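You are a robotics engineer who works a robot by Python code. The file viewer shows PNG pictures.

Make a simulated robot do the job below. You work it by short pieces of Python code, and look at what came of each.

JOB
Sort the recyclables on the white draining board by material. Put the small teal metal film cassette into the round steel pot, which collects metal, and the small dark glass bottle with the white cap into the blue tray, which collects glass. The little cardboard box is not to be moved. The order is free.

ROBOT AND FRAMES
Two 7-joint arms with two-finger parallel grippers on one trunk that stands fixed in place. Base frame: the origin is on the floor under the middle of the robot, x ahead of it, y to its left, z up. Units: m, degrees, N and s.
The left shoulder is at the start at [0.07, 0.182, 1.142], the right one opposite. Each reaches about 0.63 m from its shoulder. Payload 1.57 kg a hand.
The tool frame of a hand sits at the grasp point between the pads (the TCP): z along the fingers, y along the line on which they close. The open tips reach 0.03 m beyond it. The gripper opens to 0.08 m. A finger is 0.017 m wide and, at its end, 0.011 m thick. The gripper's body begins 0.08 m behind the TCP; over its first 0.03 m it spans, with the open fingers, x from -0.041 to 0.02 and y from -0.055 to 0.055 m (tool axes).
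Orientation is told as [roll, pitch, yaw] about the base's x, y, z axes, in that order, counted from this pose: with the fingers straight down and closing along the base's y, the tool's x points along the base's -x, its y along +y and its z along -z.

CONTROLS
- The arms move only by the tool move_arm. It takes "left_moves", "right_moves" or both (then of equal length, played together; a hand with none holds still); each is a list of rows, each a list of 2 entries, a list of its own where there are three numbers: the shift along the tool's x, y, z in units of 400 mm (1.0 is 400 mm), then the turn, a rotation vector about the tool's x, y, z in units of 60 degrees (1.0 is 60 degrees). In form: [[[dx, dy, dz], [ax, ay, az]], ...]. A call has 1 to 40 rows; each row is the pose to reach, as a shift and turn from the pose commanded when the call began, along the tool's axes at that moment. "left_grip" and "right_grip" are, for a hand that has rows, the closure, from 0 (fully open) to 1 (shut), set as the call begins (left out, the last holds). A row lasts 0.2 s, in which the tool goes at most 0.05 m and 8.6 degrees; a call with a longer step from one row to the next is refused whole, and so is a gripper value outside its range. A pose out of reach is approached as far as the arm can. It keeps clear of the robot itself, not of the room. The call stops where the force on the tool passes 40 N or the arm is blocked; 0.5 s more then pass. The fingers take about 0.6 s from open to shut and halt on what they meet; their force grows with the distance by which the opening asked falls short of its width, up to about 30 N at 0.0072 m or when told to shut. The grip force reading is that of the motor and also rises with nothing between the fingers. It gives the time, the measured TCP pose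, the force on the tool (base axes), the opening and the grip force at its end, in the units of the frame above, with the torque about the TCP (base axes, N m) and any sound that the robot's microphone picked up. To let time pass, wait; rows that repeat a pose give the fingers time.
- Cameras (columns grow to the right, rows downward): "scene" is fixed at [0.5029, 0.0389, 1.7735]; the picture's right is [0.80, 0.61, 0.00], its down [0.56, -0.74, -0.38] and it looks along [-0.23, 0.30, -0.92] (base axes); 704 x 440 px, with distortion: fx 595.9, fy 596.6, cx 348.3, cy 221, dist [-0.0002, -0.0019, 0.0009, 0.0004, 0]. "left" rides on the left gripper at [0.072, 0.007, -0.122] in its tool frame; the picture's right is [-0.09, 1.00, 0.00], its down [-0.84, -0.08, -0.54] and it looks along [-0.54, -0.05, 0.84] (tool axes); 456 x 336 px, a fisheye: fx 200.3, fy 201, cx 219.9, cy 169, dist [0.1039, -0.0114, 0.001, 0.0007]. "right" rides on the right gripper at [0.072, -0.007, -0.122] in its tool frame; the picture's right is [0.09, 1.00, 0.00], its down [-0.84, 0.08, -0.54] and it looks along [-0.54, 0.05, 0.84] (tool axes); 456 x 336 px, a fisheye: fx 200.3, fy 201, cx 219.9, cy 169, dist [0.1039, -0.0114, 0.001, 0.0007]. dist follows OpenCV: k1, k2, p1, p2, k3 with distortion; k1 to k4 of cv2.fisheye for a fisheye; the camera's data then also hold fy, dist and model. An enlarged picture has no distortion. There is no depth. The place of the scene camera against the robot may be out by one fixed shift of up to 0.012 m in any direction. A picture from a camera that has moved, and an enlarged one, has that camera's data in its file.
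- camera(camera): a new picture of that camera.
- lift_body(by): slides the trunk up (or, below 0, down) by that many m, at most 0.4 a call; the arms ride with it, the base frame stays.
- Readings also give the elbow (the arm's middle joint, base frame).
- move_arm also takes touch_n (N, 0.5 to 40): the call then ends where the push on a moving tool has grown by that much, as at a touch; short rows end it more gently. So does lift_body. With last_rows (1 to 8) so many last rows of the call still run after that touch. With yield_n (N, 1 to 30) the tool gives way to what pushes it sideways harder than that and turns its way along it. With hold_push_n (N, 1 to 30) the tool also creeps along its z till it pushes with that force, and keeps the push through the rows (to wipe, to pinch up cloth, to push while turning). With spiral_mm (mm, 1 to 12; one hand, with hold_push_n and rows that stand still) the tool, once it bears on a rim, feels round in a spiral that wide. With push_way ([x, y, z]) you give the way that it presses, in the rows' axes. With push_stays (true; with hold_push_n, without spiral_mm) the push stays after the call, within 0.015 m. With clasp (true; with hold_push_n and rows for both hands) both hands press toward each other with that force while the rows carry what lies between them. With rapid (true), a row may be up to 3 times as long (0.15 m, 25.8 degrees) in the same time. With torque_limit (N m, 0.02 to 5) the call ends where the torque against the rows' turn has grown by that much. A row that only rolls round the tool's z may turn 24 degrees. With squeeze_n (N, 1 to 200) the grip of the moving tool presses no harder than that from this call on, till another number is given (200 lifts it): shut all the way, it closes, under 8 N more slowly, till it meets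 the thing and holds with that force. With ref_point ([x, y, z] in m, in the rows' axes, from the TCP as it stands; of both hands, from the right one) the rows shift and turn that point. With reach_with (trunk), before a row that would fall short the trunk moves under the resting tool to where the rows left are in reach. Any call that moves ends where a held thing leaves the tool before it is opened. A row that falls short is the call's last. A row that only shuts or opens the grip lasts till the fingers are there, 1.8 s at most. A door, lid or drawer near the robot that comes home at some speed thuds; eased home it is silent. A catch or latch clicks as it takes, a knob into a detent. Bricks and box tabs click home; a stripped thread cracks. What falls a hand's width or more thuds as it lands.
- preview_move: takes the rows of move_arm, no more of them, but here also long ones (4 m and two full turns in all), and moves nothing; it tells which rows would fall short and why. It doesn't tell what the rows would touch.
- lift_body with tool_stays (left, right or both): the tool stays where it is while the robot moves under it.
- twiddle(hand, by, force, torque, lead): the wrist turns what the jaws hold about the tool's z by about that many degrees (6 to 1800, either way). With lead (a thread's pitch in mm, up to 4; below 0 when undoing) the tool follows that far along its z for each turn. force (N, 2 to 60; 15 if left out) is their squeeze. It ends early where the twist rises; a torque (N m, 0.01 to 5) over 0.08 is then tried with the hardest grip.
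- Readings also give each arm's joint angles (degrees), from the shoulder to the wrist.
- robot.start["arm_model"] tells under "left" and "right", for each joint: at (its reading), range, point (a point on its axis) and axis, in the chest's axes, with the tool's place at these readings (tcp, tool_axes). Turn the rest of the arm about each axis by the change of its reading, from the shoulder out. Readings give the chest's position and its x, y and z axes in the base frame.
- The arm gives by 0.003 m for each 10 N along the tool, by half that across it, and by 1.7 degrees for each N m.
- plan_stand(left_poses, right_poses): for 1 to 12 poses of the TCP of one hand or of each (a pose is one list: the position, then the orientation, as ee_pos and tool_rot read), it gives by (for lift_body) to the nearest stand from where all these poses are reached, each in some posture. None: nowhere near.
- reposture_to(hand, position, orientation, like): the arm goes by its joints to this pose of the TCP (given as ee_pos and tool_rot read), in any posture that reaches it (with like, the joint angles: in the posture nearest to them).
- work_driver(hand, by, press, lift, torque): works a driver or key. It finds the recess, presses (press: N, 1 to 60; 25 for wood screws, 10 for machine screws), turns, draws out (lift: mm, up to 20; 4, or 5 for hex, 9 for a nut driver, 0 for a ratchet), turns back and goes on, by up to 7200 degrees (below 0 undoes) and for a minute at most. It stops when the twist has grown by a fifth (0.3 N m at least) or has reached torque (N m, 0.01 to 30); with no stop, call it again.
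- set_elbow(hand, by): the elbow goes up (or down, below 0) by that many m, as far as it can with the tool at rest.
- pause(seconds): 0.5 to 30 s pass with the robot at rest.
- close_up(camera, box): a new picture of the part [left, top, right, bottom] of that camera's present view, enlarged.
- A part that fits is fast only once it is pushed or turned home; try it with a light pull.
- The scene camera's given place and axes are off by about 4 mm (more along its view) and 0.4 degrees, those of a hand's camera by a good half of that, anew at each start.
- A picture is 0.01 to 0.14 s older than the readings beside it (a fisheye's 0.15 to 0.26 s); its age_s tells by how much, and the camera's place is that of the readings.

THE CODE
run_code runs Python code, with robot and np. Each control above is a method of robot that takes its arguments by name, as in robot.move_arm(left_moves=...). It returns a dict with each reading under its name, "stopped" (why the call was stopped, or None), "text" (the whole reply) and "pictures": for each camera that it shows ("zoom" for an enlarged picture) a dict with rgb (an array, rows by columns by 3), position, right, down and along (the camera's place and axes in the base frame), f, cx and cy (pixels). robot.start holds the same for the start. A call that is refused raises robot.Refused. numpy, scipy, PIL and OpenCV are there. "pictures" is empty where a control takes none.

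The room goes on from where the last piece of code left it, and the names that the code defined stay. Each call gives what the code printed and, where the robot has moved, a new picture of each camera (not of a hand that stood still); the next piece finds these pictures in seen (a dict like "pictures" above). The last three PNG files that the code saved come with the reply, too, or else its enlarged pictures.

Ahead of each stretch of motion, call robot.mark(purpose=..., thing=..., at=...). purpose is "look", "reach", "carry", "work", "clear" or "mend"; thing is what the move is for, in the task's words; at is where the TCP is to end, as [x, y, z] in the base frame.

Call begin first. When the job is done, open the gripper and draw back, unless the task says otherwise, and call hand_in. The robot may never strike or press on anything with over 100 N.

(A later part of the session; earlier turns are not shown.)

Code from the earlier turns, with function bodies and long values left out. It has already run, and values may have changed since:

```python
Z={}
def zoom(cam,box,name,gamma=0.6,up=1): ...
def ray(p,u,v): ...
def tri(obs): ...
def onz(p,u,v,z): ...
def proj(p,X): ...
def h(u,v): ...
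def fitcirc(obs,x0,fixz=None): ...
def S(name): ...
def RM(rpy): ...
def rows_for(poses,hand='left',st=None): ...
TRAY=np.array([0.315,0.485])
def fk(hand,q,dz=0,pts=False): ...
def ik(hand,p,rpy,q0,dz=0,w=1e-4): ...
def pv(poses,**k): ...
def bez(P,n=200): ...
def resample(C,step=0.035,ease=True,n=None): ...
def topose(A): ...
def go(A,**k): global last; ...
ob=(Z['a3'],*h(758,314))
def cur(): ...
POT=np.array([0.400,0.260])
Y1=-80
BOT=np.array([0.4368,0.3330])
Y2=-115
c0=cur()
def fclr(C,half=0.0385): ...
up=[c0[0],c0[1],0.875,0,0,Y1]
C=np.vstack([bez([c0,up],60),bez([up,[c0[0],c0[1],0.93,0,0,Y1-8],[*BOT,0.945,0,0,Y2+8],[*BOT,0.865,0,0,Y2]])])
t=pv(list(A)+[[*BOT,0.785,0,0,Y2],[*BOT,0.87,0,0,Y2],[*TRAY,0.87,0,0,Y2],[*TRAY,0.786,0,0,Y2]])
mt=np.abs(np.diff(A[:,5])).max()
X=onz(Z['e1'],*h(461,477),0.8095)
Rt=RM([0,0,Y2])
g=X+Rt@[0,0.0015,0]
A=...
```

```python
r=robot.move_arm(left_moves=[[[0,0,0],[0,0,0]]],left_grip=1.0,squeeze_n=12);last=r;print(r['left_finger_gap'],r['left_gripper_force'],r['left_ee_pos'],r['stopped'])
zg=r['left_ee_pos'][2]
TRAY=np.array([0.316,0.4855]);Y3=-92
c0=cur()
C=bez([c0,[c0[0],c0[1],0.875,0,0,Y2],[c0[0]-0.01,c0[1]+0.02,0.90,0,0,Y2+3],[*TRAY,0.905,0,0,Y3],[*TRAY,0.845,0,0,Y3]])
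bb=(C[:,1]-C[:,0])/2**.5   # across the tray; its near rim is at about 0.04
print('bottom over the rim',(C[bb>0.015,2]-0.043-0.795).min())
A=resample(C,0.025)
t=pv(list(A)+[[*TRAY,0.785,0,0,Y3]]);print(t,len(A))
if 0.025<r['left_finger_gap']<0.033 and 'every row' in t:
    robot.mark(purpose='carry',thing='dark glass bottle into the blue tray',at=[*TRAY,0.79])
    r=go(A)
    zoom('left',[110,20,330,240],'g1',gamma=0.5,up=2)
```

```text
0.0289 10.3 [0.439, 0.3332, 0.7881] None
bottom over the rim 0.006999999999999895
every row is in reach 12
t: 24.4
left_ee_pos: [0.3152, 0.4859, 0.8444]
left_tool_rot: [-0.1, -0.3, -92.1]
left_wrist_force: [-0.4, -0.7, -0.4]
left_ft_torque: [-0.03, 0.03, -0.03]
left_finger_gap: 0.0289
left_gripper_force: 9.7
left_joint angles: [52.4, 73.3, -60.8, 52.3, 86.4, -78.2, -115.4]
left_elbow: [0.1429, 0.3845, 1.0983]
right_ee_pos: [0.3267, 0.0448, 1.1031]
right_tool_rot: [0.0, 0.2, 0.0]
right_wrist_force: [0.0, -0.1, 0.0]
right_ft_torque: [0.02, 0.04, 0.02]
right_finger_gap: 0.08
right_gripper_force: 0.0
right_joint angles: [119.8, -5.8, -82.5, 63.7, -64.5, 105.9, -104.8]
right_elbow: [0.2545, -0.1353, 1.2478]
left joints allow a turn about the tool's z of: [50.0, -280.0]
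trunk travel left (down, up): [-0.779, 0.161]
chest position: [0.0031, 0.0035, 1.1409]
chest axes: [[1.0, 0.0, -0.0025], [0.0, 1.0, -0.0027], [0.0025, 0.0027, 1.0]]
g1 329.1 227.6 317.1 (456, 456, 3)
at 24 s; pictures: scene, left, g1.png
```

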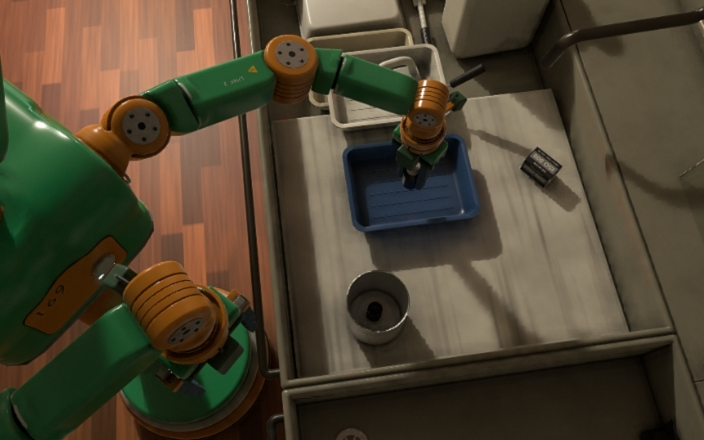

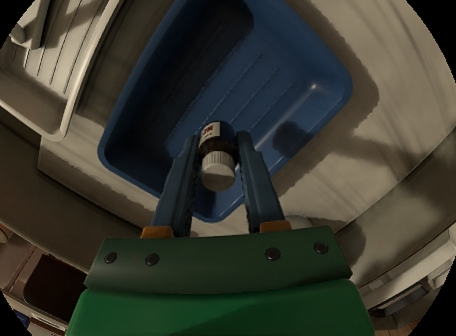

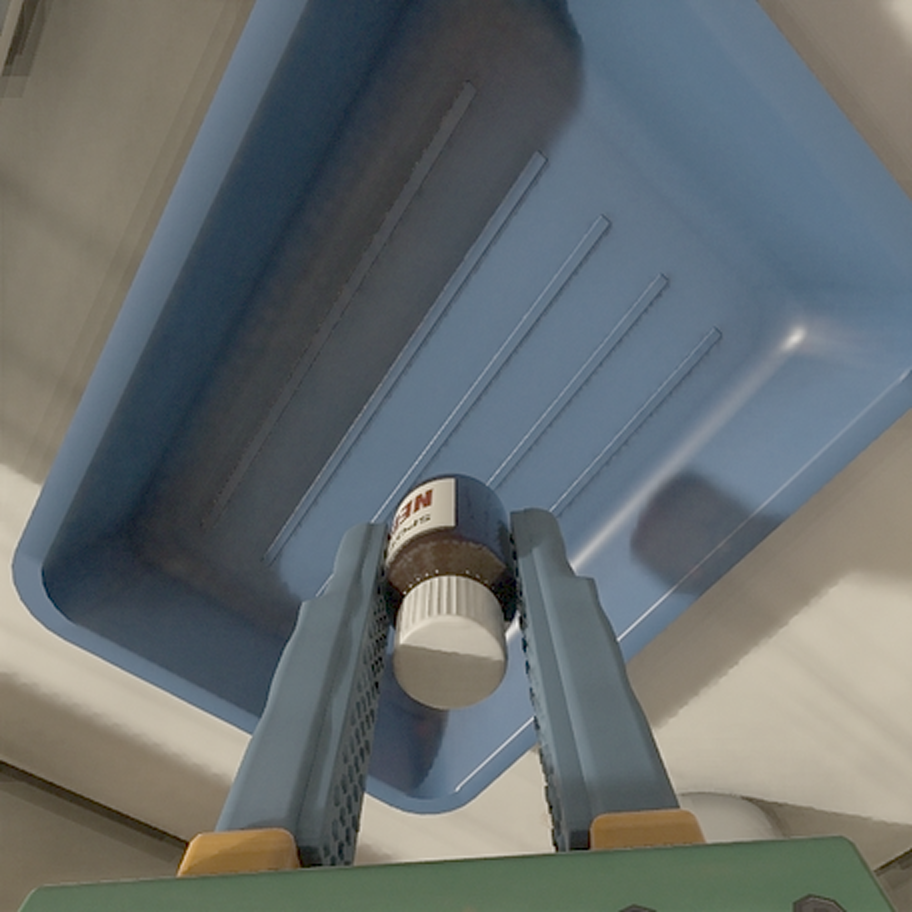

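```python
bof=lambda X:(X[1]-X[0])/2**.5
b3=[bof(onz(Z['g1'],*h(*q),0.749)) for q in [(603,220),(440,437)]]
b2=[bof(onz(Z['g1'],*h(*q),0.749)) for q in [(663,280),(510,468)]]
print(b2,b3,bof(TRAY), 'cap',onz(Z['g1'],*h(451,668),last['left_ee_pos'][2]+0.021))
db=np.mean(b2+b3)-bof(TRAY);print(db)
T2=TRAY+np.clip(db,-0.006,0.006)*np.array([-1,1])/2**.5
A=resample(bez([cur(),[*T2,0.825,0,0,Y3],[*T2,0.798,0,0,Y3]]),0.014)
r=go(A)
if not r['stopped']:
    c0=cur()
    r=go([[c0[0],c0[1],c0[2]-0.0025*i,0,0,Y3] for i in range(1,7)],touch_n=2.0)
zoom('left',[150,100,290,240],'h1',gamma=0.5,up=2)
```

```text
[np.float64(0.10702745745609761), np.float64(0.10625533261347814)] [np.float64(0.13124559560520568), np.float64(0.13119161797907333)] 0.11985459941111978 cap [0.3146 0.4874 0.8654]
-0.0009245984976561095
t: 25.7
left_ee_pos: [0.3165, 0.4855, 0.7974]
left_tool_rot: [0.0, 0.4, -92.1]
left_wrist_force: [0.6, 0.4, -0.6]
left_ft_torque: [0.0, 0.01, -0.01]
left_finger_gap: 0.0289
left_gripper_force: 10.4
left_joint angles: [47.7, 66.0, -61.1, 42.1, 86.6, -70.9, -119.6]
left_elbow: [0.1574, 0.3742, 1.0774]
right_ee_pos: [0.3264, 0.0446, 1.1033]
right_tool_rot: [0.0, 0.2, 0.0]
right_wrist_force: [0.2, 0.5, -0.6]
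right_ft_torque: [0.01, -0.01, 0.02]
right_finger_gap: 0.08
right_gripper_force: 0.0
right_joint angles: [119.8, -5.8, -82.5, 63.8, -64.4, 105.9, -104.8]
right_elbow: [0.2545, -0.1353, 1.2478]
left joints allow a turn about the tool's z of: [50.0, -290.0]
trunk travel left (down, up): [-0.779, 0.161]
chest position: [0.003, 0.0034, 1.1409]
chest axes: [[1.0, 0.0, -0.0024], [0.0, 1.0, -0.0026], [0.0024, 0.0026, 1.0]]
t: 27.0
left_ee_pos: [0.3181, 0.4845, 0.7908]
left_tool_rot: [-0.3, -0.4, -91.6]
left_wrist_force: [0.3, 0.2, -0.3]
left_ft_torque: [0.01, 0.03, 0.03]
left_finger_gap: 0.0289
left_gripper_force: 10.2
left_joint angles: [48.6, 63.2, -60.7, 36.4, 86.6, -71.1, -122.5]
left_elbow: [0.1616, 0.3685, 1.0714]
right_ee_pos: [0.3264, 0.0448, 1.1032]
right_tool_rot: [0.0, 0.2, 0.0]
right_wrist_force: [0.7, -0.6, -0.6]
right_ft_torque: [0.04, 0.0, -0.01]
right_finger_gap: 0.08
right_gripper_force: 0.0
right_joint angles: [119.8, -5.8, -82.5, 63.7, -64.5, 105.9, -104.8]
right_elbow: [0.2545, -0.1353, 1.2478]
left joints allow a turn about the tool's z of: [50.0, -290.0]
trunk travel left (down, up): [-0.777, 0.163]
chest position: [0.0029, 0.0034, 1.1408]
chest axes: [[1.0, 0.0, -0.0023], [0.0, 1.0, -0.0026], [0.0023, 0.0026, 1.0]]
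stopped in row 4 (left hand): the force on the tool changed by as much as was asked; the commanded pose now lies on the row's line, as far along as the tool got
h1 614.8 227.6 224.4 (456, 456, 3)
at 27 s; pictures: scene, left, h1.png
```

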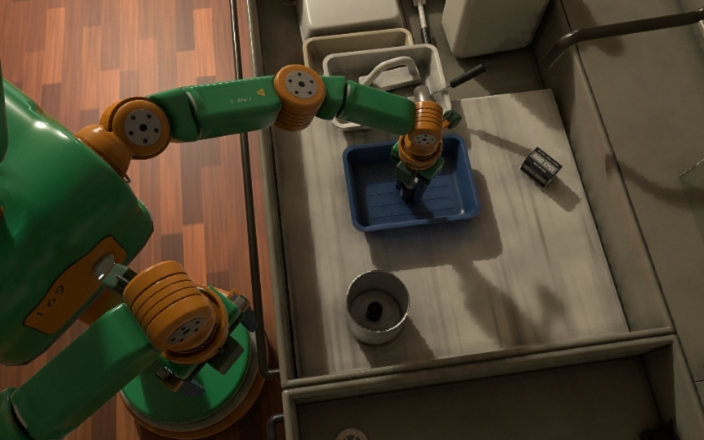

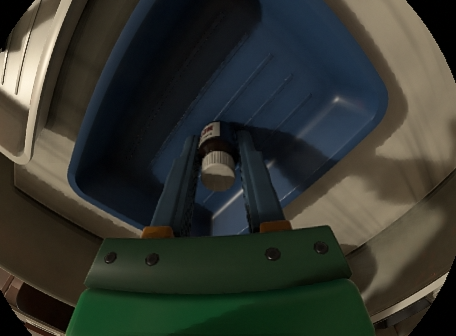

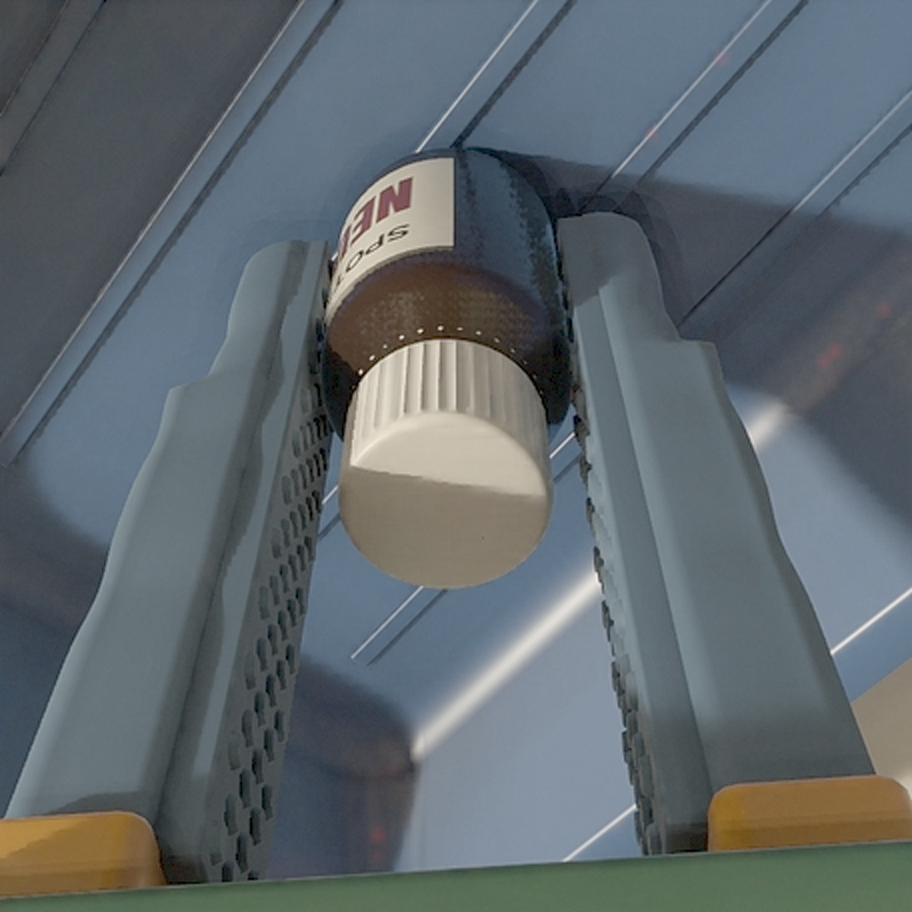

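```python
c0=cur()
E=[0.295,0.45,0.96,0,0,Y3]
A=resample(bez([c0,[c0[0],c0[1],0.88,0,0,Y3],[c0[0],c0[1],0.93,0,0,Y3],E]),0.025)
print(pv(list(A)))
robot.mark(purpose='clear',thing='dark glass bottle with the white cap',at=E[:3])
r=robot.move_arm(left_moves=[[[0,0,0],[0,0,0]]],left_grip=0.32);last=r;print(r['left_finger_gap'],r['left_wrist_force'],r['stopped'])
if r['left_finger_gap']>0.045:
    r=go(A,left_grip=0.0)
zoom('scene',[290,120,590,360],'i1',gamma=0.55,up=2)
zoom('left',[140,20,300,180],'i2',gamma=0.5,up=1)
```

```text
every row is in reach
0.0548 [0.7, -0.2, -0.2] None
t: 29.7
left_ee_pos: [0.2951, 0.4494, 0.962]
left_tool_rot: [-0.1, 0.1, -92.2]
left_wrist_force: [-0.1, -0.5, 0.3]
left_ft_torque: [0.01, 0.0, -0.04]
left_finger_gap: 0.0798
left_gripper_force: 0.1
left_joint angles: [62.2, 87.9, -52.2, 81.1, 87.3, -99.5, -99.6]
left_elbow: [0.0976, 0.3986, 1.1371]
right_ee_pos: [0.3262, 0.0445, 1.1032]
right_tool_rot: [0.0, 0.2, 0.0]
right_wrist_force: [0.1, 0.5, -0.4]
right_ft_torque: [0.04, 0.01, 0.03]
right_finger_gap: 0.08
right_gripper_force: 0.0
right_joint angles: [119.7, -5.9, -82.5, 63.5, -64.5, 105.9, -105.0]
right_elbow: [0.2542, -0.135, 1.2512]
left joints allow a turn about the tool's z of: [70.0, -270.0]
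trunk travel left (down, up): [-0.777, 0.163]
chest position: [0.0023, 0.0031, 1.1401]
chest axes: [[1.0, 0.0, -0.0019], [0.0, 1.0, -0.0023], [0.0019, 0.0023, 1.0]]
i1 1097.4 183.1 185.9 (442, 704, 3)
i2 473.1 227.6 425.9 (456, 456, 3)
at 30 s; pictures: scene, left, i1.png, i2.png
```

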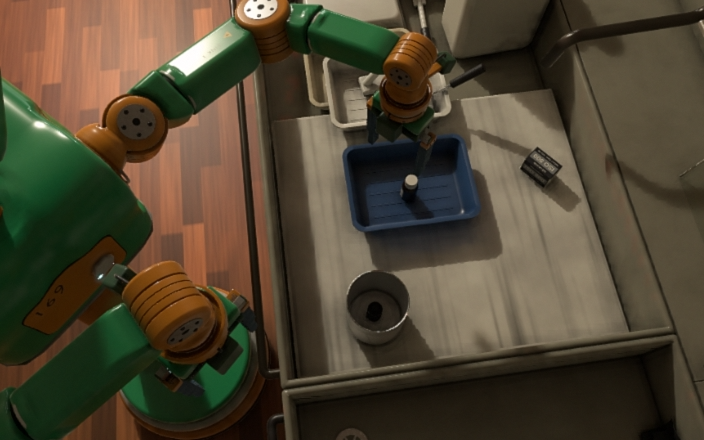

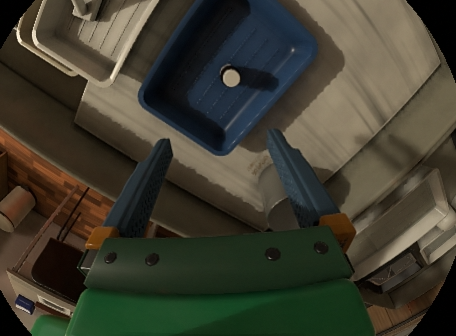

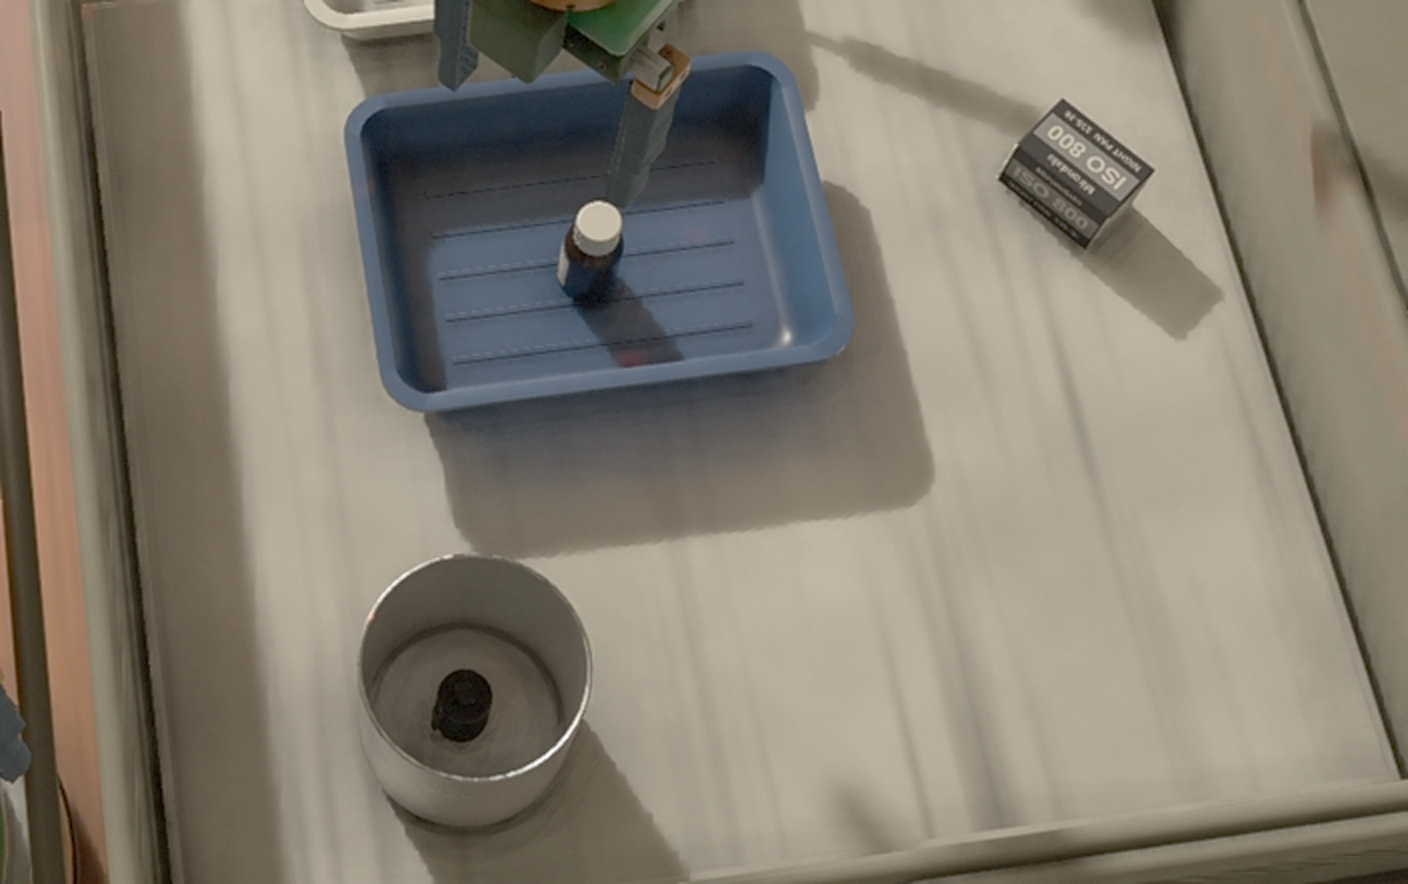

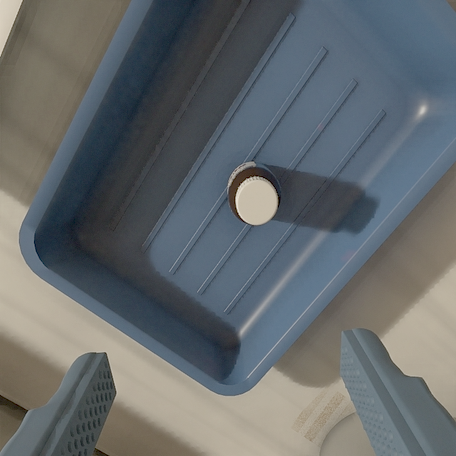

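Request:
hand_in()

```text
Handed in.
```

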